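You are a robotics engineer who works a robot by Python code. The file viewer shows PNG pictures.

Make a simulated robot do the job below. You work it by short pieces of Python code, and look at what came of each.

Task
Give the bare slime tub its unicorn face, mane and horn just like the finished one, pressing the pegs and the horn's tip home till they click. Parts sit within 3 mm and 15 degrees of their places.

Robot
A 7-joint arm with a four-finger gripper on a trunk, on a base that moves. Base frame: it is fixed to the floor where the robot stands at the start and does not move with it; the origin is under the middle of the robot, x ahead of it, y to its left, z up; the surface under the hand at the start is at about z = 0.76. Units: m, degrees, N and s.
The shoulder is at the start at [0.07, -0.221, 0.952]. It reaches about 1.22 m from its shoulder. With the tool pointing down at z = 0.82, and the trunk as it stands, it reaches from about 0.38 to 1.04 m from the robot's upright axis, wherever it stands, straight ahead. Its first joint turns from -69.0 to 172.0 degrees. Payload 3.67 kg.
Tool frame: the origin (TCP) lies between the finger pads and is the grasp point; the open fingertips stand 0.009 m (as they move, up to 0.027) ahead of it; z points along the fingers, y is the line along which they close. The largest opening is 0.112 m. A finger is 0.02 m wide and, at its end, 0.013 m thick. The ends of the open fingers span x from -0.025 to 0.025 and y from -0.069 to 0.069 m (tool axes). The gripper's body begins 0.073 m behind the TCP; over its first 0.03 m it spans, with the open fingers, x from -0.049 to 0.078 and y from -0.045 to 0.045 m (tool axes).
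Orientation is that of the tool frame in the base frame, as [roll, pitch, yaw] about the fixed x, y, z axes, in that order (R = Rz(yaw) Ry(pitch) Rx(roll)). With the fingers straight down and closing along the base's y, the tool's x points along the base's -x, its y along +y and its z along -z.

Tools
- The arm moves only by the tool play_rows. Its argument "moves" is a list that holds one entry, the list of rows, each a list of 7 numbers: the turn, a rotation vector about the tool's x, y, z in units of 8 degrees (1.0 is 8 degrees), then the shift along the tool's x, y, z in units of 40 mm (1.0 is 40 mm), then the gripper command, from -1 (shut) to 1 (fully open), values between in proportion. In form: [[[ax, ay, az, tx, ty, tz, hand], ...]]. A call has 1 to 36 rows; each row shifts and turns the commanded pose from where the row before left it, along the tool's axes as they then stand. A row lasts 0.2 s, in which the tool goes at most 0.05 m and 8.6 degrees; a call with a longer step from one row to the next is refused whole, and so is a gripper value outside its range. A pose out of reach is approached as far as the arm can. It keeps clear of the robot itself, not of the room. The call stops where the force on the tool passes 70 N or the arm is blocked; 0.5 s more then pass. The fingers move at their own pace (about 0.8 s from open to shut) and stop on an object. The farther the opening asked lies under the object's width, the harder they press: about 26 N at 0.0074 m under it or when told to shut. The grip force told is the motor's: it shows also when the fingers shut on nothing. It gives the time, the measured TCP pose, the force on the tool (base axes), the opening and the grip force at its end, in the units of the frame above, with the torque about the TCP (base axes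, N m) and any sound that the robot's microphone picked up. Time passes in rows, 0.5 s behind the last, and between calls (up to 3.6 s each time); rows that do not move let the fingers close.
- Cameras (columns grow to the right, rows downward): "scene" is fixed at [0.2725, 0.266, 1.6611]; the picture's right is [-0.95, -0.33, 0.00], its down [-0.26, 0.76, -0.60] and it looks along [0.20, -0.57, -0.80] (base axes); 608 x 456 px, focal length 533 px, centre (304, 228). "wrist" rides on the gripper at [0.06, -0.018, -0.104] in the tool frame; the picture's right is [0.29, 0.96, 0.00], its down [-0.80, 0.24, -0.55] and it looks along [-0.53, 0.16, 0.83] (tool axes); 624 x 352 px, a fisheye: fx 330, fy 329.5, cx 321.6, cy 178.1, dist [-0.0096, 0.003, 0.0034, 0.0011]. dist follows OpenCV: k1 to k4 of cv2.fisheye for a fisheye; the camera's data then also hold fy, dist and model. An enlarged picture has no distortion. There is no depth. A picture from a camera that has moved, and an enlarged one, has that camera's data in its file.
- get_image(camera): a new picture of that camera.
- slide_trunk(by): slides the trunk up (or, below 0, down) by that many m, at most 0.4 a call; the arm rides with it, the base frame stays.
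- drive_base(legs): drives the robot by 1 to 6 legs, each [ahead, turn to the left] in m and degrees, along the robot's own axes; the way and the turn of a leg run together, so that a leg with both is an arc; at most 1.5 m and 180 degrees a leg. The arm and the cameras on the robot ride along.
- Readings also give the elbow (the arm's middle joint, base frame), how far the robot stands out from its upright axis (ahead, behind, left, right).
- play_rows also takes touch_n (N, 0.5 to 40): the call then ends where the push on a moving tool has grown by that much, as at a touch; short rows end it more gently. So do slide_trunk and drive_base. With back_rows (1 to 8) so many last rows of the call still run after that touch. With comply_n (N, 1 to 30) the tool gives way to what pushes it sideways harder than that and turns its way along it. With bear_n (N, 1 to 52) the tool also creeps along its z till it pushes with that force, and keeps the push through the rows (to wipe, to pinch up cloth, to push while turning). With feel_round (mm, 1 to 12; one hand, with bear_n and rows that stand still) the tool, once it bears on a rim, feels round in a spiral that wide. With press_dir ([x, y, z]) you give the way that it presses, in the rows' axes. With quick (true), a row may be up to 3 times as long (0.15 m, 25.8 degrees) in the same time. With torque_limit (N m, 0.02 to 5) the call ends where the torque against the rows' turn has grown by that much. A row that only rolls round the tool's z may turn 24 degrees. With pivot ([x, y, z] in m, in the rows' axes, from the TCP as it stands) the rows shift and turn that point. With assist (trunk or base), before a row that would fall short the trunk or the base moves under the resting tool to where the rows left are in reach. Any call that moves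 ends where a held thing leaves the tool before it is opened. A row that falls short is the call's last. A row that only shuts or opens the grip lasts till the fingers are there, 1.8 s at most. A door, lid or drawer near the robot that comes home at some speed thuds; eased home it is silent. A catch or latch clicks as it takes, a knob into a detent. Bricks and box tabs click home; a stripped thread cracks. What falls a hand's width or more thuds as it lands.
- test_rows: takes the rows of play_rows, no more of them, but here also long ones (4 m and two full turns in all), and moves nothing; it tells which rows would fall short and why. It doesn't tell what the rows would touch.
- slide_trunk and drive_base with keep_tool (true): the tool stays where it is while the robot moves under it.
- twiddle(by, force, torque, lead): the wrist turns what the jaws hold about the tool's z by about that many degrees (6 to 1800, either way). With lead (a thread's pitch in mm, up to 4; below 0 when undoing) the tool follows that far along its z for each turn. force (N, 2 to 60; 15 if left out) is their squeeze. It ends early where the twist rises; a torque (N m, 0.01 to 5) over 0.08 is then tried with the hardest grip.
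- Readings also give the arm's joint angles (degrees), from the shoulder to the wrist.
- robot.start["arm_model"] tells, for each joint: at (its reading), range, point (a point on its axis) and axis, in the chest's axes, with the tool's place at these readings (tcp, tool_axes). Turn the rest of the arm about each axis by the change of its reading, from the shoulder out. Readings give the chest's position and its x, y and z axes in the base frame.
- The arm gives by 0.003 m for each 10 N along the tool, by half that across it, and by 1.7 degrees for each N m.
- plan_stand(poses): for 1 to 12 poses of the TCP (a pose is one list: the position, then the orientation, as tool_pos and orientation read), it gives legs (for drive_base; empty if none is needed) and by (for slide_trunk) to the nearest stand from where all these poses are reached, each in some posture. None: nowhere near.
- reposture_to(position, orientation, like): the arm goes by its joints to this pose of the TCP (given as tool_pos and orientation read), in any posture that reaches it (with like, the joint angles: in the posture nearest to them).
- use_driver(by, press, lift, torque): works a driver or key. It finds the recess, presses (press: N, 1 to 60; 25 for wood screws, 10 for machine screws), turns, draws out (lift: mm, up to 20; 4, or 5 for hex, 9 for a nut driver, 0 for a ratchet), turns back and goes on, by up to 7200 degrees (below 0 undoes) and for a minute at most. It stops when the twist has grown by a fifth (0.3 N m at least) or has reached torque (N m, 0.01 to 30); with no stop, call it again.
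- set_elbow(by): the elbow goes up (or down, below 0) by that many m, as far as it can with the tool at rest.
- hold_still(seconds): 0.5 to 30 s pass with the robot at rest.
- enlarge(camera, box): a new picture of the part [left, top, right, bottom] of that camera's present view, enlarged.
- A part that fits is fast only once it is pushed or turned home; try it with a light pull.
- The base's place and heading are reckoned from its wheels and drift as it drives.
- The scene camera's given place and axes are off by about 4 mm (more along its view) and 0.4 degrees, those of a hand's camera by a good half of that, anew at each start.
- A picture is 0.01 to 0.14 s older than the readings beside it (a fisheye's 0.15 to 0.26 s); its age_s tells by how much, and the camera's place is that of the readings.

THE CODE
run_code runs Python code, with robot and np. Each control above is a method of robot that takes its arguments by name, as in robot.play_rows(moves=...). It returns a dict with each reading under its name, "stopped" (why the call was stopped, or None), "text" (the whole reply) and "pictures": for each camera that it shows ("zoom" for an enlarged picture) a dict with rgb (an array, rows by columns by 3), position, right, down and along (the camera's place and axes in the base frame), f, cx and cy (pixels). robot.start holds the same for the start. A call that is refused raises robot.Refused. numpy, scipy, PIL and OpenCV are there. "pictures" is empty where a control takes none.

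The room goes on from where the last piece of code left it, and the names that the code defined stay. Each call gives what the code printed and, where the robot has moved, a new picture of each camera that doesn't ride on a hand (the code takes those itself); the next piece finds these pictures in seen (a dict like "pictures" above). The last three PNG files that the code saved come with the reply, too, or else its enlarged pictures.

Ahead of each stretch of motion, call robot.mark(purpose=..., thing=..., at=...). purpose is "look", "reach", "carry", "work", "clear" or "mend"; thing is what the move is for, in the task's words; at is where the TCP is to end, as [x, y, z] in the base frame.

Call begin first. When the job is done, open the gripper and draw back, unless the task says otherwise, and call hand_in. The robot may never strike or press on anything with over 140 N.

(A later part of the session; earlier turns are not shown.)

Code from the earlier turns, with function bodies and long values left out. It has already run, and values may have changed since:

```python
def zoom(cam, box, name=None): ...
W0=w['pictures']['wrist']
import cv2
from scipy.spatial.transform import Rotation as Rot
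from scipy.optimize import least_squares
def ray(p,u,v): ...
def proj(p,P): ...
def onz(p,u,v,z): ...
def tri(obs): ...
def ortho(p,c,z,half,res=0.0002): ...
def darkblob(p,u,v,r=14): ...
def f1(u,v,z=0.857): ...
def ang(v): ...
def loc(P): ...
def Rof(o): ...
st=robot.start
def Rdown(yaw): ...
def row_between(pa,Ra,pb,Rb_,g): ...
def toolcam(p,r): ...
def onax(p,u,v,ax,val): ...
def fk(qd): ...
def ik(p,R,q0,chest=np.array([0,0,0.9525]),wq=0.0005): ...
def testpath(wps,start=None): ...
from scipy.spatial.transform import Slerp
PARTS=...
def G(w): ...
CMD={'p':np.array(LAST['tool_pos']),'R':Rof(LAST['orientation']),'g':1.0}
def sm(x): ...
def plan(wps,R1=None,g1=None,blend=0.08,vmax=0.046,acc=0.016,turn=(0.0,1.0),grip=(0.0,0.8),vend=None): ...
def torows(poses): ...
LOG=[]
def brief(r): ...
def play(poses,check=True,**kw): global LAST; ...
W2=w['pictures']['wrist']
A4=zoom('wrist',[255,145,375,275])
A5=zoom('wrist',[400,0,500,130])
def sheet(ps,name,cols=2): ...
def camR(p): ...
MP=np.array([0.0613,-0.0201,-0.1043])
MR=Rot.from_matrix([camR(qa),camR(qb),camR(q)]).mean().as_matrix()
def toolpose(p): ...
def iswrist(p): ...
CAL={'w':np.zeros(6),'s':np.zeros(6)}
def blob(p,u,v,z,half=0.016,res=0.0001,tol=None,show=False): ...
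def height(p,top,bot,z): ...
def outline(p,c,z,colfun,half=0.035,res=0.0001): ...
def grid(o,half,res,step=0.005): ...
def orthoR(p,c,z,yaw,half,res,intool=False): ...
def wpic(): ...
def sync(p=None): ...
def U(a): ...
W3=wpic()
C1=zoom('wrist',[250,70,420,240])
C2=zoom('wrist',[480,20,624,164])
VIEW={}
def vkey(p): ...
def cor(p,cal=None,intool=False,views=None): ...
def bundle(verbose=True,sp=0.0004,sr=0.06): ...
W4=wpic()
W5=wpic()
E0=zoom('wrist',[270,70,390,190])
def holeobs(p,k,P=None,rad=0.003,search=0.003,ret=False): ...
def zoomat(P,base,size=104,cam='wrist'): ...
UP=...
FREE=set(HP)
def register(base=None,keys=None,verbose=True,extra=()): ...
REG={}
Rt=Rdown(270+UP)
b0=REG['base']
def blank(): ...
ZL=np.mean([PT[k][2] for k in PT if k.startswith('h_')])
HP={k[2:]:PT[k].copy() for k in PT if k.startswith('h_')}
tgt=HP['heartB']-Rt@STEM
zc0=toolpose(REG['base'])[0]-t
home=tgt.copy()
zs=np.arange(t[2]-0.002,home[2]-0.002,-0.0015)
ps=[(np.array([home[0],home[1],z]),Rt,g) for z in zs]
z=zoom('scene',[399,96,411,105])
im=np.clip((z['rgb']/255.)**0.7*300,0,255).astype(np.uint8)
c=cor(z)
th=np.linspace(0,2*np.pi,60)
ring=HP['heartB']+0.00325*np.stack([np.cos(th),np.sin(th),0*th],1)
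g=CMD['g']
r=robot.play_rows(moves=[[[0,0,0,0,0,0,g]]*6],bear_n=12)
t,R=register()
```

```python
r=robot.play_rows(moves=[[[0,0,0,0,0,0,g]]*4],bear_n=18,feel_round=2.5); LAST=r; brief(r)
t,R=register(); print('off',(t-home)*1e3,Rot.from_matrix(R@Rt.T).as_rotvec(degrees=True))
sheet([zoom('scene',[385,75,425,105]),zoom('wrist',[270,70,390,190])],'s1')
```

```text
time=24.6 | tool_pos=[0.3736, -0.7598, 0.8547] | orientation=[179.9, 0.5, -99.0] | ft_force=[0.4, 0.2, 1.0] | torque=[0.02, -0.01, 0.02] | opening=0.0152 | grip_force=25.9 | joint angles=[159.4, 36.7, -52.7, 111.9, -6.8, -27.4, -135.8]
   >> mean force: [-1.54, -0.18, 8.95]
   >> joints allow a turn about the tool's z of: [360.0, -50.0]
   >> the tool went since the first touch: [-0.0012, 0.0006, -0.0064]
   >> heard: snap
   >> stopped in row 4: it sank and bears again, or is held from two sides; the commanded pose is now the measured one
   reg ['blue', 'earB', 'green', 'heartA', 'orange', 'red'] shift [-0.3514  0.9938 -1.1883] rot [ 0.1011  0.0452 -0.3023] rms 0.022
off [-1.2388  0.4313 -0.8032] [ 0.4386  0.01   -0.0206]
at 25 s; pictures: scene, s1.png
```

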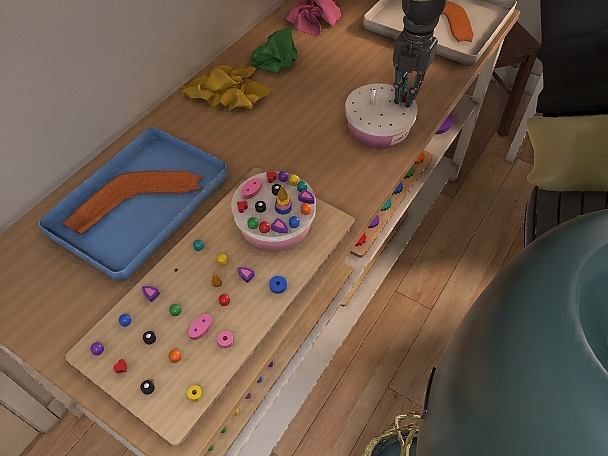

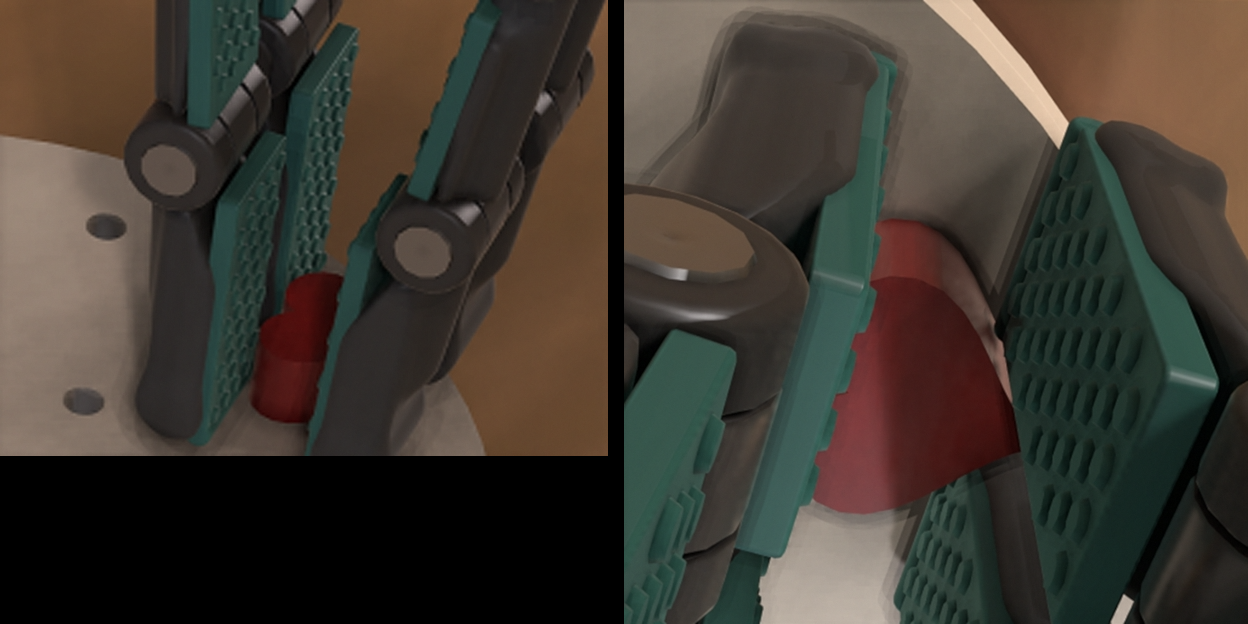

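```python
t0=t.copy()
robot.mark(purpose='work',thing='heart cheek',at=list(t+[0,0,0.001]))
r=robot.play_rows(moves=[[[0,0,0,0,0,-0.0012/0.04,g]]+[[0,0,0,0,0,0,g]]*3]); LAST=r; brief(r)
t,R=register(); print('rose',(t-t0)*1e3)
blank()
```

```text
time=25.4 | tool_pos=[0.3736, -0.7601, 0.8547] | orientation=[179.9, 0.6, -99.0] | ft_force=[0.0, 2.0, -1.6] | torque=[0.05, -0.03, -0.01] | opening=0.0152 | grip_force=26.1 | joint angles=[159.5, 36.8, -52.7, 111.9, -6.9, -27.5, -135.8]
   >> mean force: [-0.1, 1.71, -1.41]
   >> joints allow a turn about the tool's z of: [360.0, -50.0]
   reg ['blue', 'earB', 'green', 'heartA', 'orange', 'red'] shift [-0.1802  0.888  -0.5027] rot [ 0.0309 -0.0655 -0.3233] rms 0.017
rose [ 0.0029 -0.0343 -0.0768]
at 25 s; pictures: scene, b.png
```

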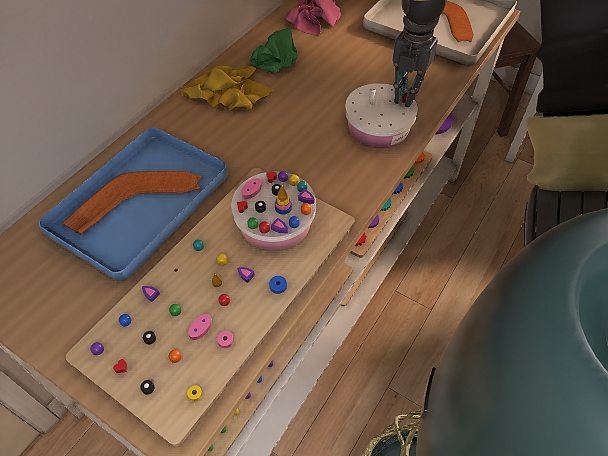

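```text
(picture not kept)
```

```python
PAIRS=[(st,W0),(LOG[0],W2),(LOG[1],W3),(LOG[2],W4),(LOG[3],W5),(LOG[4],b0),(LAST,REG['base'])]
qs=[toolcam(p,r_) for r_,p in PAIRS]
for q in qs: print(q['position']*1e3,Rot.from_matrix(camR(q)@MR.T).as_rotvec(degrees=True))
MPo=MP.copy()
MP=np.mean([q['position'] for q in qs],0); MRn=Rot.from_matrix([camR(q) for q in qs]).mean().as_matrix()
CAL['w'][:3]+=MPo-MP; CAL['w'][3:]=Rot.from_matrix(Rot.from_rotvec(CAL['w'][3:]).as_matrix()@MR@MRn.T).as_rotvec(); MR=MRn
print(MP)
PT=bundle(sp=0.001,sr=0.1)
print(MP+CAL['w'][:3])
```

```text
[  61.3473  -20.1888 -104.258 ] [-0.0588 -0.0396  0.0041]
[  61.9006  -18.7448 -102.1674] [ 0.0662  0.0504 -0.004 ]
[  61.61    -18.2516 -103.972 ] [0.0919 0.0754 0.1651]
[  61.1116  -18.6879 -102.6798] [-0.0842  0.0908  0.161 ]
[  60.0998  -17.2015 -102.5953] [0.0681 0.1431 0.0686]
[  60.5217  -19.5998 -102.5945] [0.1226 0.1164 0.0351]
[  61.0331  -18.7695 -102.2776] [0.0051 0.0666 0.0675]
[ 0.0611 -0.0188 -0.1029]
wrist [ 0.9551 -0.0959 -1.6105] [ 0.1774  0.0649 -0.1063] sd [0.2741 0.2238 0.7532] [0.0773 0.082  0.0581] 
scene [-1.1559  5.6186  0.6225] [ 0.1384 -0.0469  0.0317] pads [ 8.71   26.2934 24.9954  5.0526  0.3424] rms 0.0570780504618521 mm; pad rms 0.11223127267425972
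 view [ 0.366  -0.6174  1.1875] [ 0.7175  0.8128 -1.637 ] [0.1239 0.0893 0.0493]
 view [ 0.3831 -0.8226  0.9766] [-0.4068  0.0635  1.8494] [ 0.0503  0.012  -0.0364]
 view [ 0.3849 -0.8246  1.0302] [ 0.8339 -1.5894 -1.1617] [-0.0118 -0.0157  0.0261]
 view [ 0.6967 -0.2469  0.9845] [-0.9783 -0.2627  0.6097] [ 0.0514 -0.0016 -0.1805]
 view [ 0.7012 -0.2419  0.9051] [-0.0965  0.468   0.3073] [-0.008  -0.0737 -0.0025]
apex [ 0.6057 -0.1776  0.8051] [0.61 0.74 1.  ]
ear1 [ 0.5592 -0.2109  0.7837] [0.59 0.71 1.01]
ear2 [ 0.7142 -0.1125  0.7838] [0.7  0.84 1.05]
eye1 [ 0.6715 -0.0304  0.7845] [0.73 0.93 1.07]
eye2 [0.6299 0.0514 0.7847] [0.78 1.02 1.14]
h1notch [ 0.702  -0.1795  0.7834] [0.66 0.93 1.65]
h1tip [ 0.6849 -0.1748  0.7823] [0.65 0.9  1.51]
h_blue [ 0.483  -0.749   0.8246] [0.57 0.63 1.  ]
h_earA [ 0.4757 -0.682   0.8246] [0.54 0.58 1.  ]
h_earB [ 0.4611 -0.7708  0.8246] [0.58 0.64 1.  ]
h_eyeA [ 0.4146 -0.6903  0.8246] [0.55 0.6  1.  ]
h_eyeB [ 0.4059 -0.7436  0.8246] [0.58 0.64 1.01]
h_green [ 0.4122 -0.7861  0.8246] [0.6  0.66 1.01]
h_heartA [ 0.3864 -0.6645  0.8246] [0.55 0.59 1.  ]
h_heartB [ 0.3709 -0.7592  0.8246] [0.6  0.66 1.  ]
h_orange [ 0.4894 -0.7097  0.8246] [0.55 0.6  1.  ]
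h_purple [ 0.4094 -0.6521  0.8246] [0.54 0.58 1.  ]
h_red [ 0.4371 -0.7851  0.8246] [0.59 0.66 1.01]
h_snout [ 0.3668 -0.7099  0.8246] [0.58 0.62 1.  ]
h_teal [ 0.4574 -0.6608  0.8246] [0.54 0.57 1.  ]
h_yellow [ 0.4342 -0.6519  0.8246] [0.53 0.57 1.  ]
post [ 0.4457 -0.7228  0.8649] [0.56 0.61 0.98]
ringB [ 0.4917 -0.2093  0.7822] [0.59 0.72 1.01]
ringP [ 0.5406 -0.0719  0.782 ] [0.67 0.86 1.05]
ringY [0.5493 0.0351 0.783 ] [0.76 0.99 1.11]
[ 0.062  -0.0189 -0.1045]
at 25 s; pictures: none, as the robot has not moved
```

```python
from scipy.ndimage import map_coordinates
from scipy.spatial import cKDTree
ZB=0.7712
def dens(poly,step=0.15):
    poly=np.array(poly,float); P=np.vstack([poly,poly[:1]]); s=np.r_[0,np.cumsum(np.linalg.norm(np.diff(P,axis=0),axis=1))]
    t=np.linspace(0,s[-1],360,endpoint=False); return np.stack([np.interp(t,s,P[:,0]),np.interp(t,s,P[:,1])],1)
def symm(h): return h+[(u,-v) for u,v in h[::-1] if v>0]
HEART=dens(symm([(-9.7,0),(-8,0.8),(-6.5,2.1),(-5,3.7),(-2.5,6.5),(0,9.1),(2,10.5),(3.7,11.2),(5.3,11.4),(7.4,11),(9,10),(10.5,8.2),(11.2,5.5),(10.9,3),(9.8,1.2),(7.8,0)]))-[0.75,0]
EAR=dens(symm([(-12.7,0),(-12.7,9.3),(-12.3,10.7),(-11.3,11.6),(-10,11.8),(5.3,9.9),(6.5,9.5),(18.6,2.3),(19.6,1.3),(19.9,0)]))+[1.4,0]
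TH=np.linspace(0,2*np.pi,360,endpoint=False); CIRC=np.stack([np.cos(TH),np.sin(TH)],1)
DIM={'bead':[10.5,8.0,18.0],'eye':[11.0,12.0],'snout':[14.0,27.0,12.0],'ringB':[17.5,11.0],'ringP':[15.0,11.0],'ringY':[12.5,11.0],'tip':[9.5,8.0,33.0],'heart':[12.0],'ear':[12.0]}
def slices(kind,d=None):
    d=DIM[kind] if d is None else d
    if kind=='bead': L=[(CIRC*d[0],0),(CIRC*d[0],d[1]/2)]+[(CIRC*d[0]*np.cos(a),d[1]+(d[2]-d[1])*np.sin(a)) for a in np.linspace(0,1.5,14)]
    elif kind=='tip': L=[(CIRC*d[0],0),(CIRC*d[0],d[1]/2)]+[(CIRC*(d[0]+(1.0-d[0])*a),d[1]+(d[2]-d[1])*a) for a in np.linspace(0,1,30)]
    else:
        o={'heart':HEART,'ear':EAR}.get(kind)
        if o is None: o=CIRC*(d[:2] if kind=='snout' else d[0])
        L=[(o,h) for h in np.linspace(0,d[-1],13)]
    return np.array([np.c_[o,np.full(len(o),h)] for o,h in L])*1e-3
def place(S,x): # x: X,Y,Z(base),yaw
    c,s=np.cos(np.radians(x[3])),np.sin(np.radians(x[3]))
    return S@np.array([[c,s,0],[-s,c,0],[0,0,1]])+x[:3]
def ztip(w): return float(np.interp(w,[0,0.02,0.036,0.042,0.06,0.112],[0.027,0.027,0.0266,0.0263,0.024,0.0087]))
def hidden(p,X,w):
    t,R=toolpose(p); dv=VIEW.get(vkey(p))
    if dv is not None: t=t+dv[:3]; R=Rot.from_rotvec(dv[3:]).as_matrix()@R
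    Xt=(X-t)@R; c=MP+CAL['w'][:3]; s=np.linspace(0.003,0.8,160)[:,None,None]; Q=Xt[None]*(1-s)+c*s
    ax,ay,z=np.abs(Q[...,0]),np.abs(Q[...,1]),Q[...,2]; zt=ztip(w)
    fl=np.maximum(0,(zt-0.052-z))*max(0.0,(w-0.01)/0.13)*0
    m=(ax>0.003)&(ax<0.028)&(ay>w/2-0.0017)&(ay<w/2+0.025)&(z<zt+0.001)&(z>zt-0.085)
    return m.any(0)
def edges(p,kind,x,d=None,rng=0.0015,w=None,dark=False):
    pc=cor(p); S=slices(kind,d); X=place(S,np.array(x,float)); uv=proj(pc,X); H,Wd=p['rgb'].shape[:2]
    m=np.zeros((H,Wd),np.uint8)
    for sl in uv: cv2.fillPoly(m,[np.round(sl*16).astype(np.int32)],1,shift=4)
    cs=cv2.findContours(m,cv2.RETR_EXTERNAL,cv2.CHAIN_APPROX_NONE)[0]
    if not cs: return None
    c=max(cs,key=len)[:,0].astype(float); n=len(c); k=max(2,n//90)
    T=np.roll(c,-k,0)-np.roll(c,k,0); N=np.stack([-T[:,1],T[:,0]],1); N/=np.linalg.norm(N,axis=1)[:,None]+1e-9
    if np.mean(np.sum(N*(c-c.mean(0)),1))<0: N=-N
    I=np.linspace(0,n-1,140).astype(int); c,N=c[I],N[I]
    flat=uv.reshape(-1,2); J=cKDTree(flat).query(c+N*1.5)[1]; c=flat[J]
    ok=(c[:,0]>6)&(c[:,0]<Wd-6)&(c[:,1]>6)&(c[:,1]<H-6)
    if w is not None and iswrist(p): ok&=~hidden(p,X.reshape(-1,3)[J],w)
    c,N,J=c[ok],N[ok],J[ok]
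    sc=p['f']/np.linalg.norm(np.array(x[:3])-pc['position'])
    im=cv2.GaussianBlur(p['rgb'].astype(np.float32),(0,0),1.0)
    F=np.log(im.sum(2,keepdims=True)+30)*0.3 if dark else im/(im.sum(2,keepdims=True)+20)
    s=np.arange(-rng*sc-2,rng*sc+2,0.5); Q=c[:,None]+N[:,None]*s[None,:,None]
    pr=np.stack([map_coordinates(F[...,i],[Q[...,1],Q[...,0]],order=1,mode='nearest') for i in range(F.shape[2])],-1)
    gr=np.gradient(pr,axis=1); g=gr[...,0] if dark else np.linalg.norm(gr,axis=2)
    j=g.argmax(1); gm=g.max(1); ok=(j>1)&(j<len(s)-2)&(gm>0.3*np.median(gm))
    return dict(p=p,pc=pc,J=J[ok],N=N[ok],E=(c+N*s[j][:,None])[ok],sc=sc)
def fitpart(pics,kind,x,free=(0,1),dfree=(),w=None,rngs=(0.003,0.0012,0.0006),show=None,indep=False):
    x=np.array(x,float); d=np.array(DIM[kind],float); free=list(free); dfree=list(dfree); sx=np.array([1e-3,1e-3,1e-3,1.0])
    ws=w if isinstance(w,(list,tuple)) else [w]*len(pics); offs=np.zeros((len(pics),4))
    for rng in rngs:
        Es=[edges(p,kind,x+offs[i],d,rng,ws[i],kind=='eye') for i,p in enumerate(pics)]
        def un(v):
            x2=x.copy(); x2[free]+=v[:len(free)]*sx[free]; d2=d.copy(); d2[dfree]+=v[len(free):len(free)+len(dfree)]
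            o=offs.copy()
            if indep: o[1:,:2]+=v[len(free)+len(dfree):].reshape(-1,2)*1e-3
            return x2,d2,o
        def f(v):
            x2,d2,o=un(v); S=slices(kind,d2).reshape(-1,3)
            return np.concatenate([np.sum((proj(e['pc'],place(S[e['J']],x2+o[i]))-e['E'])*e['N'],1)/e['sc']*1e3 for i,e in enumerate(Es)]+[v*0.05])
        nv=len(free)+len(dfree)+(2*(len(pics)-1) if indep else 0)
        s=least_squares(f,np.zeros(nv),loss='cauchy',f_scale=rng*1e3/5,diff_step=None); x,d,offs=un(s.x)
    r=s.fun[:-nv]; info=dict(n=len(r),med=round(float(np.median(np.abs(r))),3),inl=round(float(np.mean(np.abs(r)<0.25)),2),d=d)
    if show is not None:
        for i,e in enumerate(Es):
            im=np.clip((e['p']['rgb']/255.)**0.75*270,0,255).astype(np.uint8).copy(); S=slices(kind,d).reshape(-1,3)
            for u,v in proj(e['pc'],place(S[e['J']],x+offs[i])): cv2.circle(im,(int(round(u)),int(round(v))),1,(0,255,255),-1)
            show.append(im)
    return x,info
def kindof(n): return 'bead' if n in ('teal','yellow','red','green','blue','purple','orange') else n.rstrip('12AB') if not n.startswith('ring') else n
SB=seen['scene']; ims=[]; PX={}
old={'heart2':0,'eye1':0}
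for n,(x,y) in PARTS.items():
    if n=='heart1': continue
    x0=np.array([x+0.0005,y+0.0065,ZB,-15.0]); z=zoomat(x0[:3]+[0,0,0.008],SB,40,'scene'); k=kindof(n)
    xx,info=fitpart([z],k,x0,free=(0,1,3) if k in('heart','ear','snout') else (0,1),dfree=range(len(DIM[k])) if k not in('heart','ear') else (),rngs=(0.004,0.002,0.001,0.0007),show=ims)
    PX[n]=xx; print(n,xx,info)
sheet([cv2.resize(i,(304,228),interpolation=cv2.INTER_AREA) for i in ims],'s1',6)
```

```text
heart2 [  0.6892   0.0351   0.7712 -15.1005] {'n': 140, 'med': 0.085, 'inl': 0.91, 'd': array([12.])}
eye1 [  0.6717  -0.0305   0.7712 -15.    ] {'n': 133, 'med': 0.056, 'inl': 0.84, 'd': array([10.8503,  9.9786])}
eye2 [  0.63     0.0514   0.7712 -15.    ] {'n': 133, 'med': 0.079, 'inl': 0.89, 'd': array([10.8435,  9.6384])}
snout [  0.5942  -0.0797   0.7712 -15.0035] {'n': 140, 'med': 0.018, 'inl': 0.99, 'd': array([15.0917, 26.2897, 11.2659])}
ear1 [  0.5577  -0.2104   0.7712 -15.3622] {'n': 135, 'med': 0.073, 'inl': 0.97, 'd': array([12.])}
ear2 [  0.7129  -0.1122   0.7712 -15.0365] {'n': 138, 'med': 0.089, 'inl': 0.99, 'd': array([12.])}
teal [  0.6776  -0.2434   0.7712 -15.    ] {'n': 140, 'med': 0.05, 'inl': 0.95, 'd': array([10.3846,  6.1113, 18.5046])}
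yellow [  0.618   -0.227    0.7712 -15.    ] {'n': 140, 'med': 0.039, 'inl': 0.96, 'd': array([10.4296,  7.1725, 16.4926])}
red [  0.5763  -0.1452   0.7712 -15.    ] {'n': 140, 'med': 0.058, 'inl': 1.0, 'd': array([10.4234,  6.616 , 17.397 ])}
green [  0.6539  -0.0962   0.7712 -15.    ] {'n': 140, 'med': 0.056, 'inl': 0.92, 'd': array([10.4435,  6.4826, 17.3418])}
blue [  0.7315  -0.0471   0.7712 -15.    ] {'n': 140, 'med': 0.061, 'inl': 0.96, 'd': array([10.4784,  7.9199, 15.8344])}
purple [  0.7494   0.0184   0.7712 -15.    ] {'n': 140, 'med': 0.06, 'inl': 1.0, 'd': array([10.5029,  8.3451, 14.8188])}
orange [  0.6122  -0.0143   0.7712 -15.    ] {'n': 140, 'med': 0.051, 'inl': 0.94, 'd': array([10.4972,  8.6054, 11.2456])}
tip [  0.6061  -0.1773   0.7712 -15.    ] {'n': 137, 'med': 0.06, 'inl': 0.88, 'd': array([ 9.3613,  8.2605, 34.4756])}
ringB [  0.4919  -0.2094   0.7712 -15.    ] {'n': 138, 'med': 0.009, 'inl': 0.96, 'd': array([16.9013, 10.6715])}
ringP [  0.541   -0.0719   0.7712 -15.    ] {'n': 140, 'med': 0.031, 'inl': 0.99, 'd': array([14.5142, 10.6339])}
ringY [  0.5496   0.0345   0.7712 -15.    ] {'n': 139, 'med': 0.044, 'inl': 0.98, 'd': array([12.0344, 10.4806])}
at 25 s; pictures: s1.png
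```

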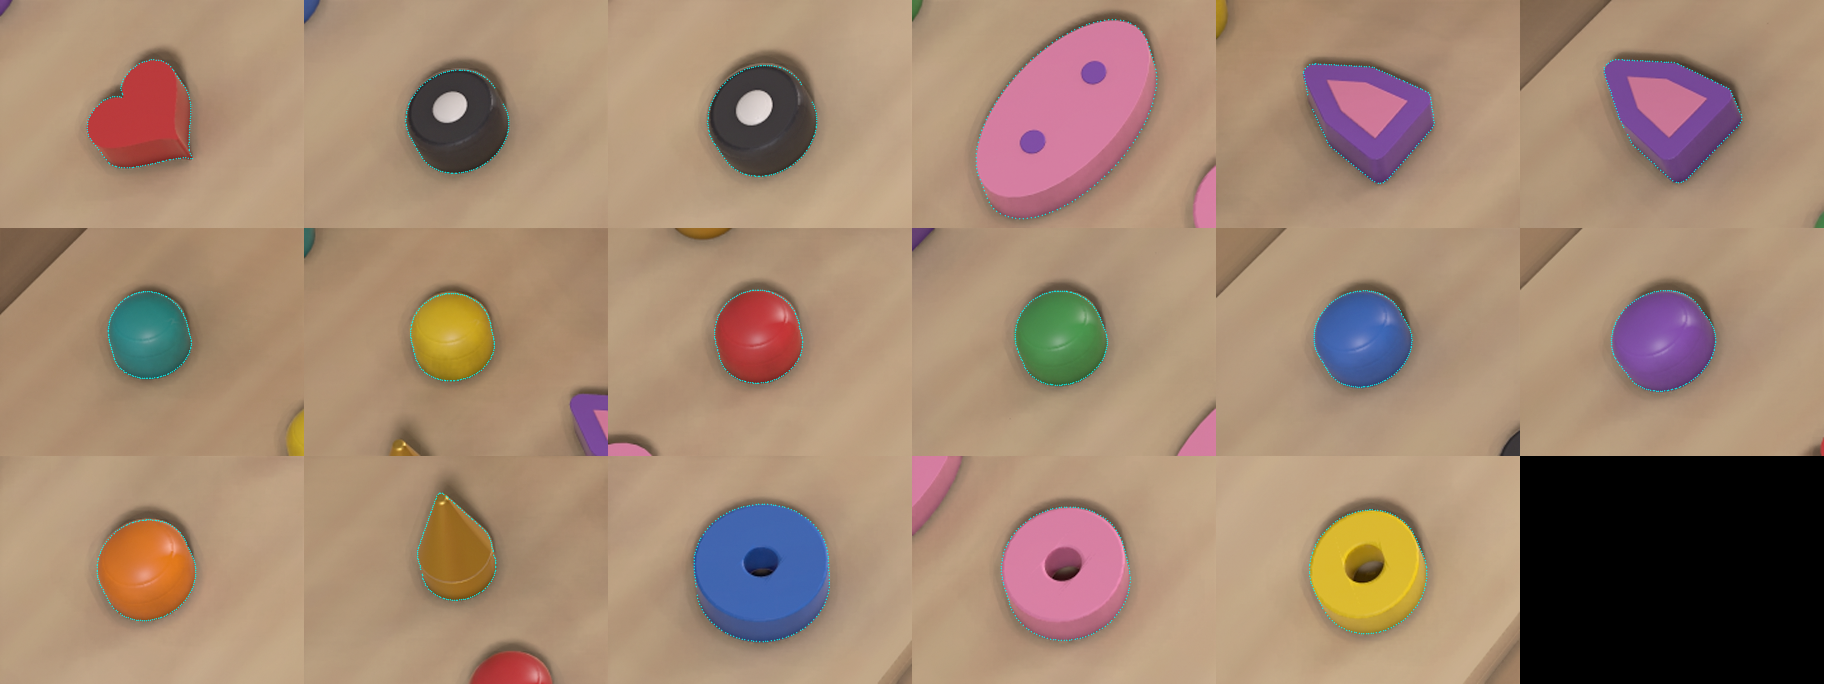

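```python
DIM.update(eye=[10.85,11.0],snout=[15.1,26.3,11.3],ringB=[16.9,10.7],ringP=[14.5,10.7],ringY=[12.05,10.7],tip=[9.4,8.2,34.0],ear=[11.4],heart=[11.6],bead=[10.45,7.0,17.3])
ims=[]
for p in (C2,A5):
    print(fitpart([p],'bead',PX['yellow'],dfree=(0,1,2),show=ims)); print(fitpart([p],'tip',PX['tip'],dfree=(0,1,2)))
print(fitpart([A4],'bead',PX['blue'],dfree=(0,1,2)))
PX['heart1']=np.array([0.6955,-0.1777,ZB,-15])
FREE.discard('heartB')
def basesync(p=None):
    p=p or wpic(); t,R=toolpose(p)
    t=(t+np.array(LAST['tool_pos']))/2; R=Rot.from_matrix([R,Rof(LAST['orientation'])]).mean().as_matrix()
    CMD.update(p=t,R=R); return p
def still(ps,n=2): return ps+[ps[-1]]*n
def goto_part(name,thing,yaw,w_rel,w_open,off=(0,0),zover=0.036,rise=0.965,lift0=(0.004,0.014,0.03)):
    """let go, rise, and travel to just over the next part's grasp"""
    p=CMD['p'].copy(); R=CMD['R']; g0=CMD['g']; Rt=Rdown(yaw)
    tgt=np.array([*PX[name][:2],ZB+zover])-Rt@np.array([*off,0])
    robot.mark(purpose='clear',thing=THING[0],at=list(p+[0,0,lift0[-1]]))
    pre=[(p,R,G(w_rel))]+[(p+[0,0,dz],R,G(w_rel)) for dz in lift0]
    CMD.update(p=pre[-1][0],g=G(w_rel))
    ps=plan([[p[0],p[1],rise],[tgt[0],tgt[1],rise],tgt],R1=Rt,g1=G(w_open),blend=[0.08,0.11],turn=(0.08,0.8),grip=(0.15,0.6))
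    CMD.update(p=p,g=g0)
    return pre,ps,tgt
THING=['heart cheek']
basesync()
pre,ps,tgt=goto_part('heart2','heart cheek',255,0.026,0.036,off=(0,0.0026))
print(len(pre),len(ps)); print(np.array([q[0] for q in ps]))
sheet(ims,'s1')
```

```text
(array([  0.6172,  -0.2268,   0.7712, -15.    ]), {'n': 138, 'med': 0.112, 'inl': 0.91, 'd': array([10.5254,  6.4535, 17.3958])})
(array([  0.6055,  -0.1772,   0.7712, -15.    ]), {'n': 138, 'med': 0.096, 'inl': 0.85, 'd': array([ 9.3478,  8.4581, 34.5501])})
(array([  0.6175,  -0.2269,   0.7712, -15.    ]), {'n': 140, 'med': 0.042, 'inl': 0.96, 'd': array([10.5286,  6.9729, 16.0424])})
(array([  0.6057,  -0.1772,   0.7712, -15.    ]), {'n': 140, 'med': 0.028, 'inl': 0.9, 'd': array([ 9.414 ,  8.3047, 34.6048])})
(array([  0.7314,  -0.0463,   0.7712, -15.    ]), {'n': 140, 'med': 0.092, 'inl': 0.95, 'd': array([10.3946,  6.819 , 18.0581])})
4 25
[[ 0.3736 -0.7601  0.8955]
 [ 0.3746 -0.7575  0.9221]
 [ 0.3842 -0.7335  0.9545]
 [ 0.4005 -0.6927  0.9648]
 [ 0.4175 -0.6505  0.965 ]
 [ 0.4344 -0.6082  0.965 ]
 [ 0.4513 -0.566   0.965 ]
 [ 0.4682 -0.5238  0.965 ]
 [ 0.4851 -0.4816  0.965 ]
 [ 0.502  -0.4393  0.965 ]
 [ 0.5189 -0.3971  0.965 ]
 [ 0.5358 -0.3549  0.965 ]
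 [ 0.5527 -0.3126  0.965 ]
 [ 0.5697 -0.2704  0.965 ]
 [ 0.5866 -0.2282  0.965 ]
 [ 0.6035 -0.1859  0.965 ]
 [ 0.6204 -0.1437  0.965 ]
 [ 0.6373 -0.1015  0.965 ]
 [ 0.6542 -0.0593  0.9648]
 [ 0.6707 -0.018   0.956 ]
 [ 0.6841  0.0154  0.9293]
 [ 0.6906  0.0317  0.8877]
 [ 0.6917  0.0344  0.8452]
 [ 0.6917  0.0344  0.8183]
 [ 0.6917  0.0344  0.8072]]
at 25 s; pictures: s1.png
```

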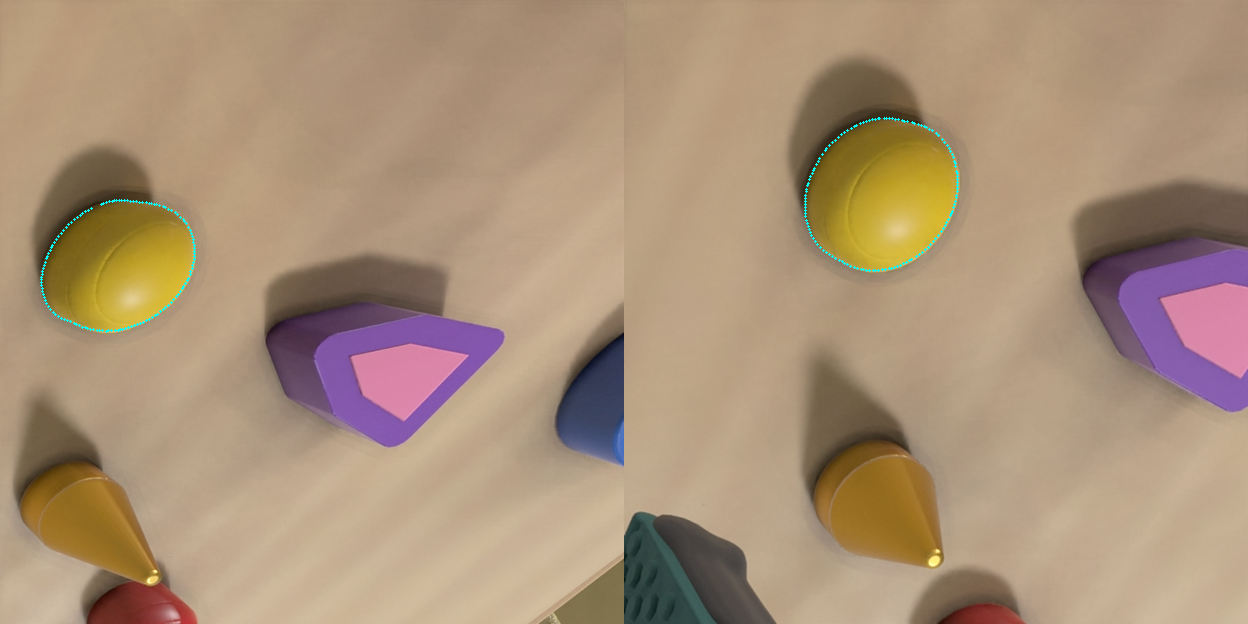

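```python
def release(thing,w_rel,lift=(0.003,0.012,0.028,0.042,0.048)):
    p=CMD['p'].copy(); R=CMD['R']
    robot.mark(purpose='clear',thing=thing,at=list(p+[0,0,lift[-1]]))
    return play([(p,R,G(w_rel))]+[(p+[0,0,dz],R,G(w_rel)) for dz in lift],check=False)
def reach(name,thing,yaw,w_open,off=(0,0),zover=0.036,rise=0.965,Rt=None):
    p=CMD['p'].copy(); Rt=Rdown(yaw) if Rt is None else Rt
    tgt=np.array([*PX[name][:2],ZB+zover])-Rt@np.array([*off,0])
    robot.mark(purpose='reach',thing=thing,at=list(tgt))
    ps=plan([[p[0],p[1],rise],[tgt[0],tgt[1],rise],tgt],R1=Rt,g1=G(w_open),blend=[0.08,0.11],turn=(0.05,0.85),grip=(0.15,0.6))
    return play(still(ps,2))
def intool(x,p):
    t,R=toolpose(p); dv=VIEW.get(vkey(p))
    if dv is not None: t=t+dv[:3]; R=Rot.from_rotvec(dv[3:]).as_matrix()@R
    return R.T@(x[:3]-t)
def lookpart(name,free=None,x0=None,size=110):
    b=wpic(); k=kindof(name); x0=PX[name] if x0 is None else x0; z=zoomat(x0[:3]+[0,0,0.008],b,size); ims=[]
    if free is None: free=(0,1,2,3) if k in('heart','ear','snout') else (0,1,2)
    x,info=fitpart([z],k,x0,free=[f for f in free if f!=2],w=LAST['opening'],rngs=(0.004,0.002,0.001),show=None)
    x2,info2=fitpart([z],k,x,free=free,w=LAST['opening'],rngs=(0.001,0.0006),show=ims)
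    print('  ',name,'at fixed z',x,info,'in tool',intool(x,b)*1e3,'\n    free z',x2,info2,'in tool',intool(x2,b)*1e3)
    return b,x,x2,ims[0]
r=release('heart cheek',0.026)
za=zoom('scene',[340,75,425,139]); wa=wpic()
r=reach('heart2','heart cheek',255,0.036,off=(0,0.0026))
b,x,x2,im=lookpart('heart2')
sheet([za,im],'s1')
```

```text
time=27.3 | tool_pos=[0.375, -0.761, 0.903] | orientation=[-180.0, 0.7, -99.1] | ft_force=[-0.8, 0.6, -0.1] | torque=[0.01, -0.02, 0.02] | opening=0.0257 | grip_force=0.1 | joint angles=[163.1, 33.3, -54.2, 112.0, -7.1, -32.0, -135.5]
   >> joints allow a turn about the tool's z of: [360.0, -50.0]
   err mm [ 1.4232 -0.9397  0.6213] deg [ 0.0784 -0.1264 -0.1031] chest [0.0002, -0.0019, 1.1216]
time=33.6 | tool_pos=[0.6916, 0.0357, 0.8075] | orientation=[179.9, -0.1, -105.0] | ft_force=[0.6, 0.0, -0.2] | torque=[0.0, 0.04, 0.02] | opening=0.0356 | grip_force=0.1 | joint angles=[133.1, -15.5, 16.1, 103.2, -3.4, -28.1, -49.9]
   >> mean force: [0.1, 0.19, -0.04]
   >> joints allow a turn about the tool's z of: [10.0, -170.0]
   err mm [-0.1061  1.3177  0.3   ] deg [-0.0707  0.1225 -0.0001] chest [0.0006, 0.0, 1.1224]
   heart2 at fixed z [  0.6889   0.0352   0.7712 -14.7658] {'n': 139, 'med': 0.177, 'inl': 0.81, 'd': array([11.6])} in tool [-0.0928  3.6792 37.2428] 
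    free z [  0.689    0.0342   0.7733 -15.4107] {'n': 137, 'med': 0.037, 'inl': 0.96, 'd': array([11.6])} in tool [ 0.8172  3.3433 35.1407]
at 34 s; pictures: scene, s1.png
```

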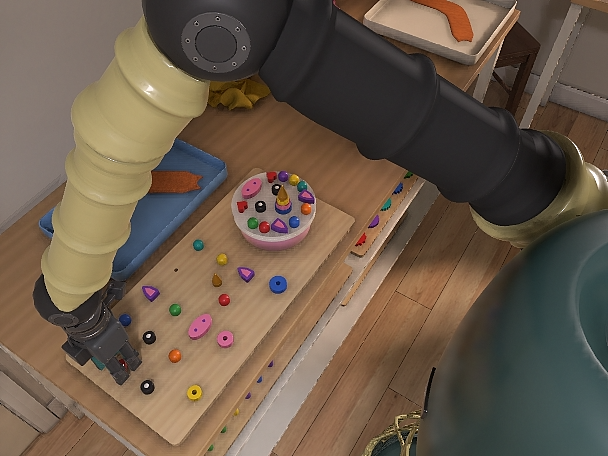

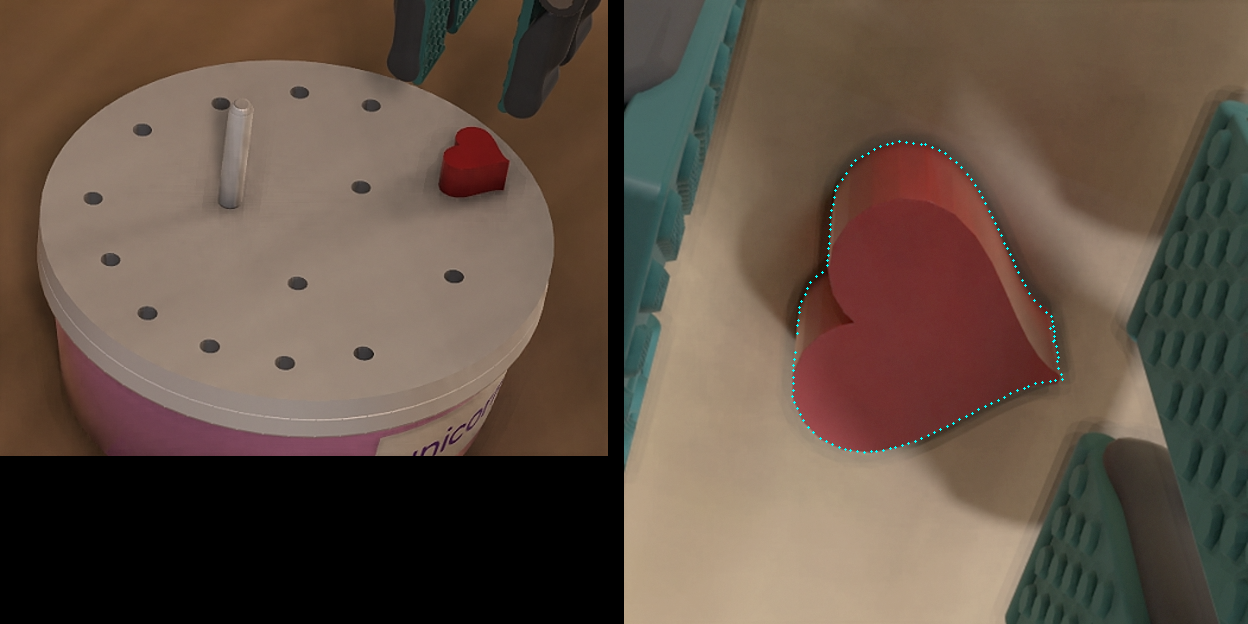

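```python
def fitheld(z,kind,xt,yawt,w,free=(0,1,2,3),show=None,rngs=(0.002,0.001,0.0006)):
    t,R=toolpose(z); dv=VIEW.get(vkey(z))
    if dv is not None: t=t+dv[:3]; R=Rot.from_rotvec(dv[3:]).as_matrix()@R
    yaw=ang(R[:,0]); x0=np.r_[t+R@np.array(xt),yaw+yawt]
    x,info=fitpart([z],kind,x0,free=free,w=w,rngs=rngs,show=show)
    return R.T@(x[:3]-t),(x[3]-yaw+180)%360-180,info
ims=[]
print(fitheld(E0,'heart',[0,0.003,0.029],90,0.0152,show=ims))
print(fitheld(C1,'heart',[0,0.003,0.031],90,0.036,show=ims))
sheet(ims,'s1')
```

```text
(array([0.0002, 0.0027, 0.0291]), np.float64(90.36464419300864), {'n': 11, 'med': 0.042, 'inl': 1.0, 'd': array([11.6])})
(array([0.0021, 0.0032, 0.0293]), np.float64(89.60062431996408), {'n': 139, 'med': 0.063, 'inl': 0.88, 'd': array([11.6])})
at 34 s; pictures: s1.png
```

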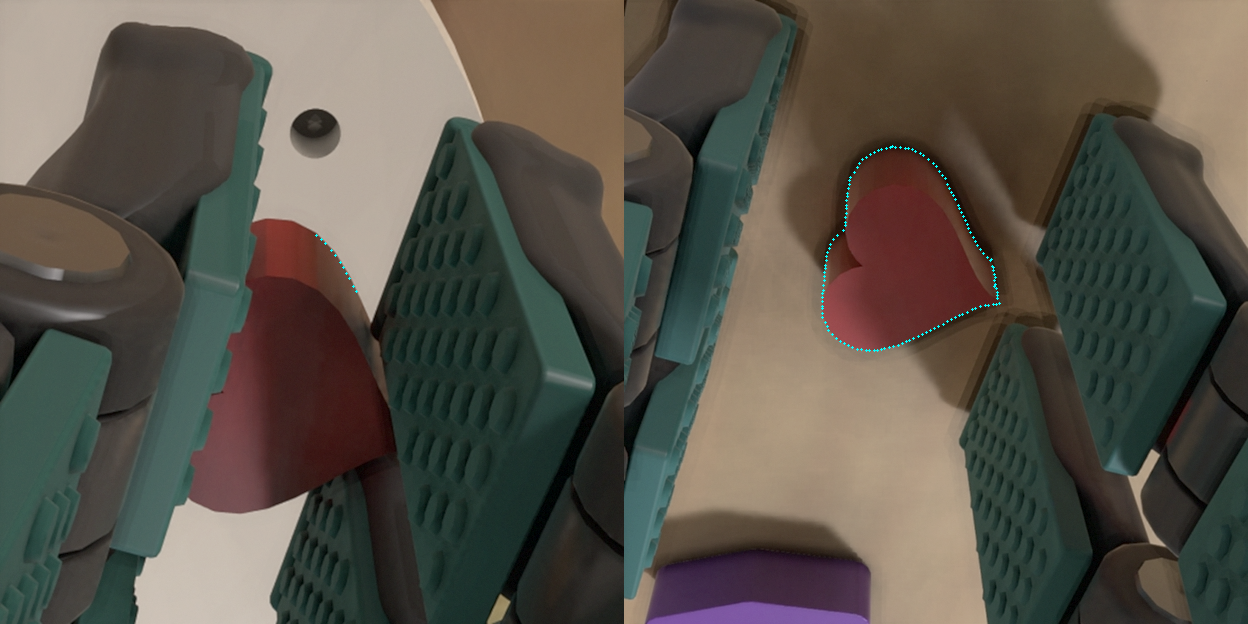

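```python
def hidden(p,X,w):
    t,R=toolpose(p); dv=VIEW.get(vkey(p))
    if dv is not None: t=t+dv[:3]; R=Rot.from_rotvec(dv[3:]).as_matrix()@R
    Xt=(X-t)@R; c=MP+CAL['w'][:3]; s=np.linspace(0.003,0.7,200)[:,None,None]; Q=Xt[None]*(1-s)+c*s
    ax,ay,z=np.abs(Q[...,0]),np.abs(Q[...,1]),Q[...,2]; zt=ztip(w)
    m=(ax>0.004)&(ax<0.027)&(ay>w/2-0.0008)&(ay<w/2+0.02)&(z<zt+0.0005)&(z>zt-0.048)
    m|=(ax>0.004)&(ax<0.028)&(ay>w/2+0.003)&(ay<w/2+0.03)&(z<=zt-0.048)&(z>zt-0.075)
    return m.any(0)
HEART=HEART*1.01
ims=[]
print(fitheld(E0,'heart',[0,0.003,0.0287],90,0.0152,free=(0,1,3),show=ims))
print(fitheld(E0,'heart',[0,0.003,0.0287],90,0.0152))
b,x,x2,im=lookpart('heart2')
sheet(ims+[im],'s1')
```

```text
(array([0.0001, 0.0027, 0.0287]), np.float64(88.36201286834682), {'n': 40, 'med': 0.029, 'inl': 1.0, 'd': array([11.6])})
(array([0.    , 0.0027, 0.0288]), np.float64(88.42726824827434), {'n': 40, 'med': 0.027, 'inl': 1.0, 'd': array([11.6])})
   heart2 at fixed z [  0.6889   0.0352   0.7712 -15.1712] {'n': 139, 'med': 0.088, 'inl': 0.93, 'd': array([11.6])} in tool [-0.1271  3.6801 37.2426] 
    free z [  0.6889   0.0348   0.7722 -15.3088] {'n': 139, 'med': 0.039, 'inl': 0.95, 'd': array([11.6])} in tool [ 0.2964  3.5439 36.2854]
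at 34 s; pictures: s1.png
```

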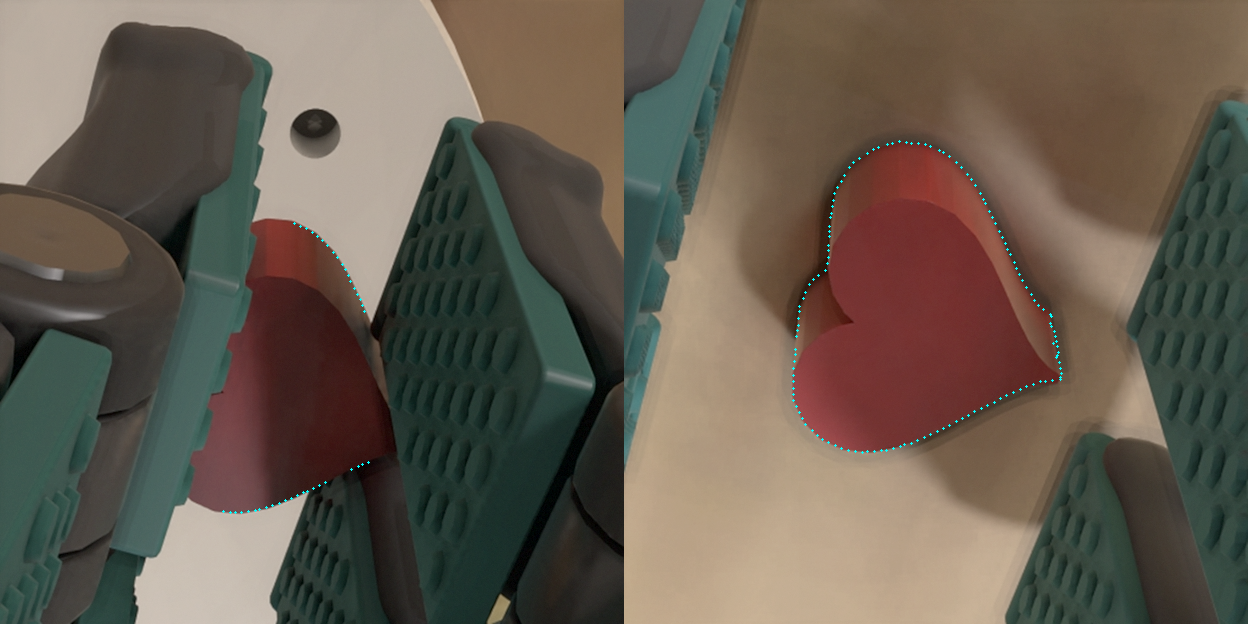

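```python
def grasp(thing,have,want,width,dyaw=0.0,squeeze=0.009,b=None):
    """have/want: the part's base centre in the tool frame"""
    basesync(b); p=CMD['p'].copy(); R=CMD['R']; R1=Rot.from_euler('z',dyaw,degrees=True).as_matrix()@R
    tgt=p+R@np.array(have)-R1@np.array(want); w0=(CMD['g']+1)*0.056
    robot.mark(purpose='reach',thing=thing,at=list(tgt))
    mid=p+(tgt-p)*np.array([0.9,0.9,0.65])
    ws=[w0-(w0-width-0.004)*0.4,w0-(w0-width-0.004)*0.8,width+0.002,width-0.004,width-squeeze,width-squeeze]
    return play([(mid if i==0 else tgt,R1,G(max(w_,0))) for i,w_ in enumerate(ws)],check=False)
def carry(thing,tgt,Rt,rise=0.968,via=None):
    basesync(); p=CMD['p'].copy(); R=CMD['R']; g=CMD['g']
    robot.mark(purpose='carry',thing=thing,at=list(tgt))
    pre=[(p+[0,0,dz],R,g) for dz in (0.004,0.012,0.026)]
    CMD['p']=pre[-1][0]
    ps=plan([[p[0],p[1],rise],[tgt[0],tgt[1],rise],tgt],R1=Rt,blend=[0.10,0.075],turn=(0.08,0.85),acc=0.014)
    CMD['p']=p
    return play(still(pre+ps,2))
ZL=np.mean([PT[k][2] for k in PT if k.startswith('h_')]); HP={k[2:]:PT[k].copy() for k in PT if k.startswith('h_')}
for k in HP: HP[k][2]=ZL
POST=PT['post'].copy()
r=grasp('heart cheek',intool(x2,b),[0,0.0027,0.0293],0.0152)
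zh=zoom('wrist',[270,70,390,190]); ims=[]
xt,yw,info=fitheld(zh,'heart',[0,0.0027,0.0293],90,r['opening'],show=ims); print(xt*1e3,yw,info)
sheet(ims,'s1',1)
assert 0.013<r['opening']<0.018
Rt=Rdown(270+UP); tgt=HP['heartA']-Rt@np.array([0.0002,0.0025,0.0293+0.0068+0.009])
r=carry('heart cheek',tgt,Rt)
t,R=register(); print('off',(t-tgt)*1e3,Rot.from_matrix(R@Rt.T).as_rotvec(degrees=True))
zh=zoom('wrist',[270,70,390,190]); ims=[]
xt,yw,info=fitheld(zh,'heart',[0,0.0027,0.0293],90,r['opening'],show=ims); print(xt*1e3,yw,info)
sheet([REG['base'],ims[0]],'s1')
```

```text
time=35.3 | tool_pos=[0.6925, 0.0339, 0.8005] | orientation=[179.8, -0.1, -105.0] | ft_force=[-0.1, -0.4, 1.4] | torque=[-0.01, -0.02, 0.0] | opening=0.0152 | grip_force=25.9 | joint angles=[132.2, -15.6, 15.9, 102.9, -3.5, -27.7, -49.8]
   >> mean force: [-0.79, 0.31, 0.38]
   >> joints allow a turn about the tool's z of: [10.0, -170.0]
   err mm [ 1.3696 -1.0121 -0.486 ] deg [0.0948 0.0952 0.0117] chest [0.0006, 0.0001, 1.1224]
[ 0.8593  2.5316 27.4897] 90.11227093757418 {'n': 39, 'med': 0.033, 'inl': 0.97, 'd': array([11.6])}
time=41.3 | tool_pos=[0.3846, -0.6676, 0.8667] | orientation=[-179.9, 0.0, -99.7] | ft_force=[1.3, -1.1, 0.2] | torque=[0.04, 0.01, 0.0] | opening=0.0152 | grip_force=25.9 | joint angles=[160.6, 31.1, -48.1, 122.5, -12.1, -21.9, -124.0]
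   >> mean force: [0.32, -0.19, -0.04]
   >> joints allow a turn about the tool's z of: [360.0, -70.0]
   err mm [-4.2877 -2.9298 -3.0061] deg [-0.0165 -0.0986 -0.3611] chest [0.0004, -0.0004, 1.1223]
   reg ['earA', 'orange', 'snout', 'teal', 'yellow'] shift [ 0.0244  0.3208 -2.0529] rot [ 0.0918  0.0962 -0.4191] rms 0.027
off [-3.4446 -2.289  -4.3871] [-0.054  -0.1374 -0.7932]
[ 0.5197  2.6329 28.1493] 89.45884036938412 {'n': 34, 'med': 0.033, 'inl': 1.0, 'd': array([11.6])}
at 41 s; pictures: scene, s1.png
```

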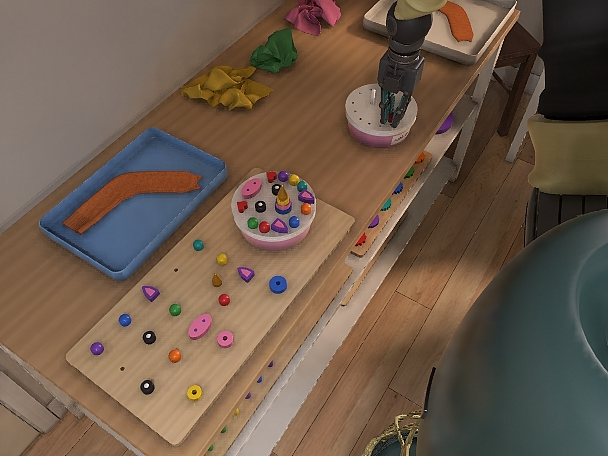

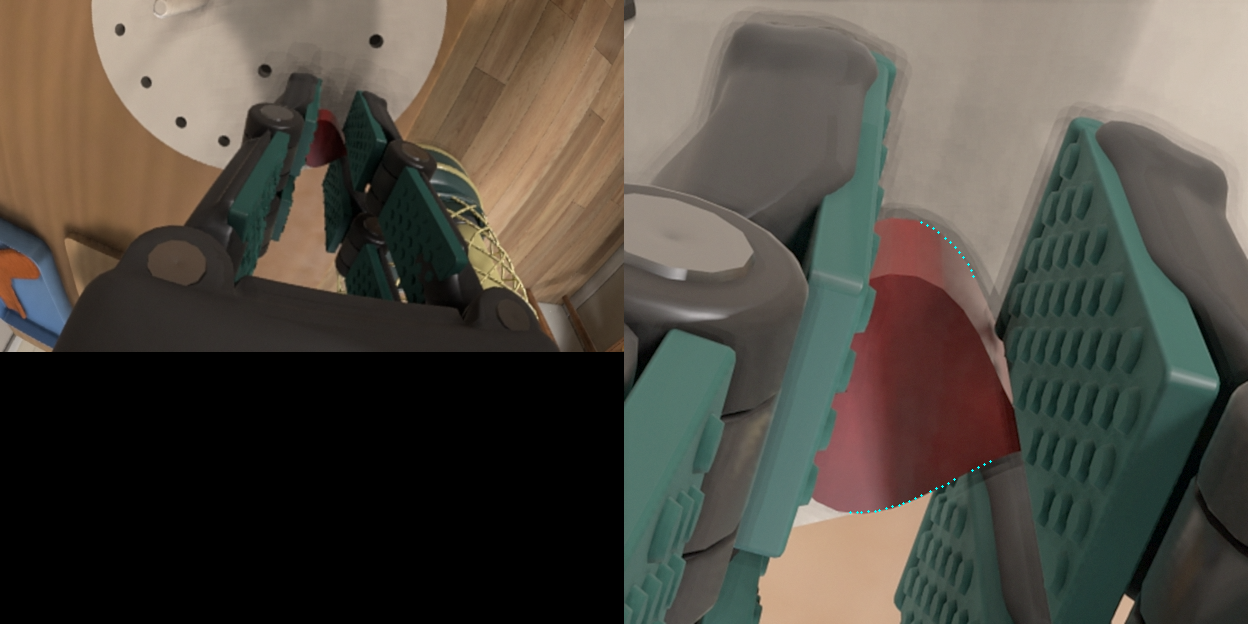

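```python
r=robot.hold_still(seconds=0.6); brief(r); LAST=r
t,R=register(); print('off',(t-tgt)*1e3,Rot.from_matrix(R@Rt.T).as_rotvec(degrees=True))
print(LOG[-1]['elbow'],r['elbow'],LOG[-1]['robot x, y, heading'],r['chest axes'])
for nm,p in (('b',b),('zh',zh)): print(nm,toolpose(p)[0],Rot.from_matrix(toolpose(p)[1]).as_euler('xyz',degrees=True))
blank()
```

```text
time=41.9 | tool_pos=[0.3849, -0.6677, 0.8666] | orientation=[-179.9, 0.0, -99.7] | ft_force=[-0.6, -0.3, 0.1] | torque=[0.0, -0.02, 0.0] | opening=0.0152 | grip_force=25.8 | joint angles=[160.6, 31.1, -48.1, 122.5, -12.1, -21.9, -124.0]
   >> mean force: [0.04, 0.04, -0.03]
   reg ['earA', 'orange', 'snout', 'teal', 'yellow'] shift [ 0.0993  0.7914 -1.5184] rot [ 0.0683  0.0808 -0.4157] rms 0.021
off [-3.1808 -1.8894 -3.9341] [-0.0609 -0.151  -0.783 ]
[0.2365, -0.5144, 1.5189] [0.2365, -0.5144, 1.5189] [0.0019, 0.0017, -0.1] [[1.0, 0.0, -0.0002], [0.0, 1.0, 0.0007], [0.0002, -0.0007, 1.0]]
b [0.6925 0.0343 0.8084] [ 179.9331   -0.2339 -105.0239]
zh [ 0.3854 -0.6673  0.8674] [-179.7448   -0.1039  -99.7131]
at 42 s; pictures: scene, b.png
```

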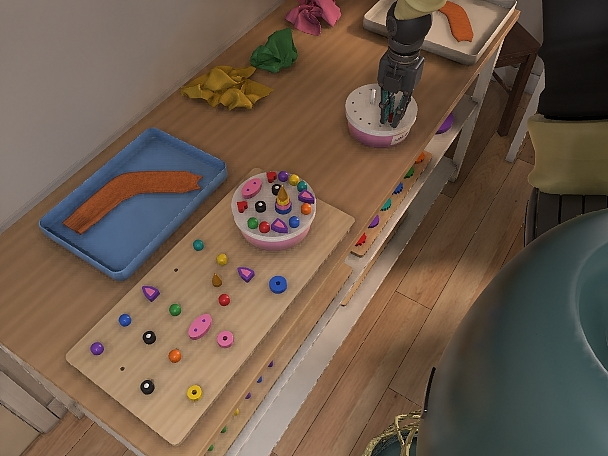

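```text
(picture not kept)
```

```python
def lower(thing,hole,stem,Rt,t,R,clear=0.0088,step=0.0015,touch=3.0,below=0.001):
    """stem: centre of the head's underside in the tool frame"""
    CMD.update(p=t,R=R); g=CMD['g']; home=hole-Rt@np.array(stem)
    robot.mark(purpose='work',thing=thing,at=list(home))
    z1=min(t[2],home[2]+clear); ps=[]
    n=max(2,int(np.ceil(np.linalg.norm(np.r_[home[:2],z1]-t)/0.0035)))
    sl=Slerp([0,1],Rot.from_matrix([R,Rt]))
    for i in range(1,n+1):
        a=min(1,i/(n-0.5)) ; ps.append((np.r_[t[:2]+(home-t)[:2]*a,t[2]+(z1-t[2])*i/n],sl(a).as_matrix(),g))
    for z in np.arange(z1-step/2,home[2]-below-step/2,-step): ps.append((np.r_[home[:2],z],Rt,g))
    r=play(ps,touch_n=touch,check=False)
    return home,r
STEM=[0.0002,0.0025,0.0286]
home,r=lower('heart cheek',HP['heartA'],STEM,Rt,t,R)
t,R=register(); print('off',(t+R@STEM-HP['heartA'])*1e3,Rot.from_matrix(R@Rt.T).as_rotvec(degrees=True))
blank()
```

```text
time=43.6 | tool_pos=[0.3891, -0.6633, 0.8611] | orientation=[-179.9, 0.0, -98.8] | ft_force=[-0.3, -0.3, 2.5] | torque=[-0.05, -0.02, -0.01] | opening=0.0152 | grip_force=25.7 | joint angles=[159.8, 31.4, -47.2, 122.5, -12.4, -21.3, -123.9]
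   >> joints allow a turn about the tool's z of: [360.0, -70.0]
   >> stopped in row 6: the force on the tool changed by as much as was asked; the commanded pose now lies on the row's line, as far along as the tool got
   err mm [0.2123 1.3702 8.8439] deg [-0.0158 -0.0988  0.5389] chest [0.0009, -0.0016, 1.1218]
   reg ['earA', 'orange', 'snout', 'teal', 'yellow'] shift [ 0.7804  0.0302 -0.6076] rot [ 0.0464  0.0451 -0.3938] rms 0.028
off [1.1582 1.8542 6.9676] [-0.005  -0.1038  0.0935]
at 44 s; pictures: scene, b.png
```

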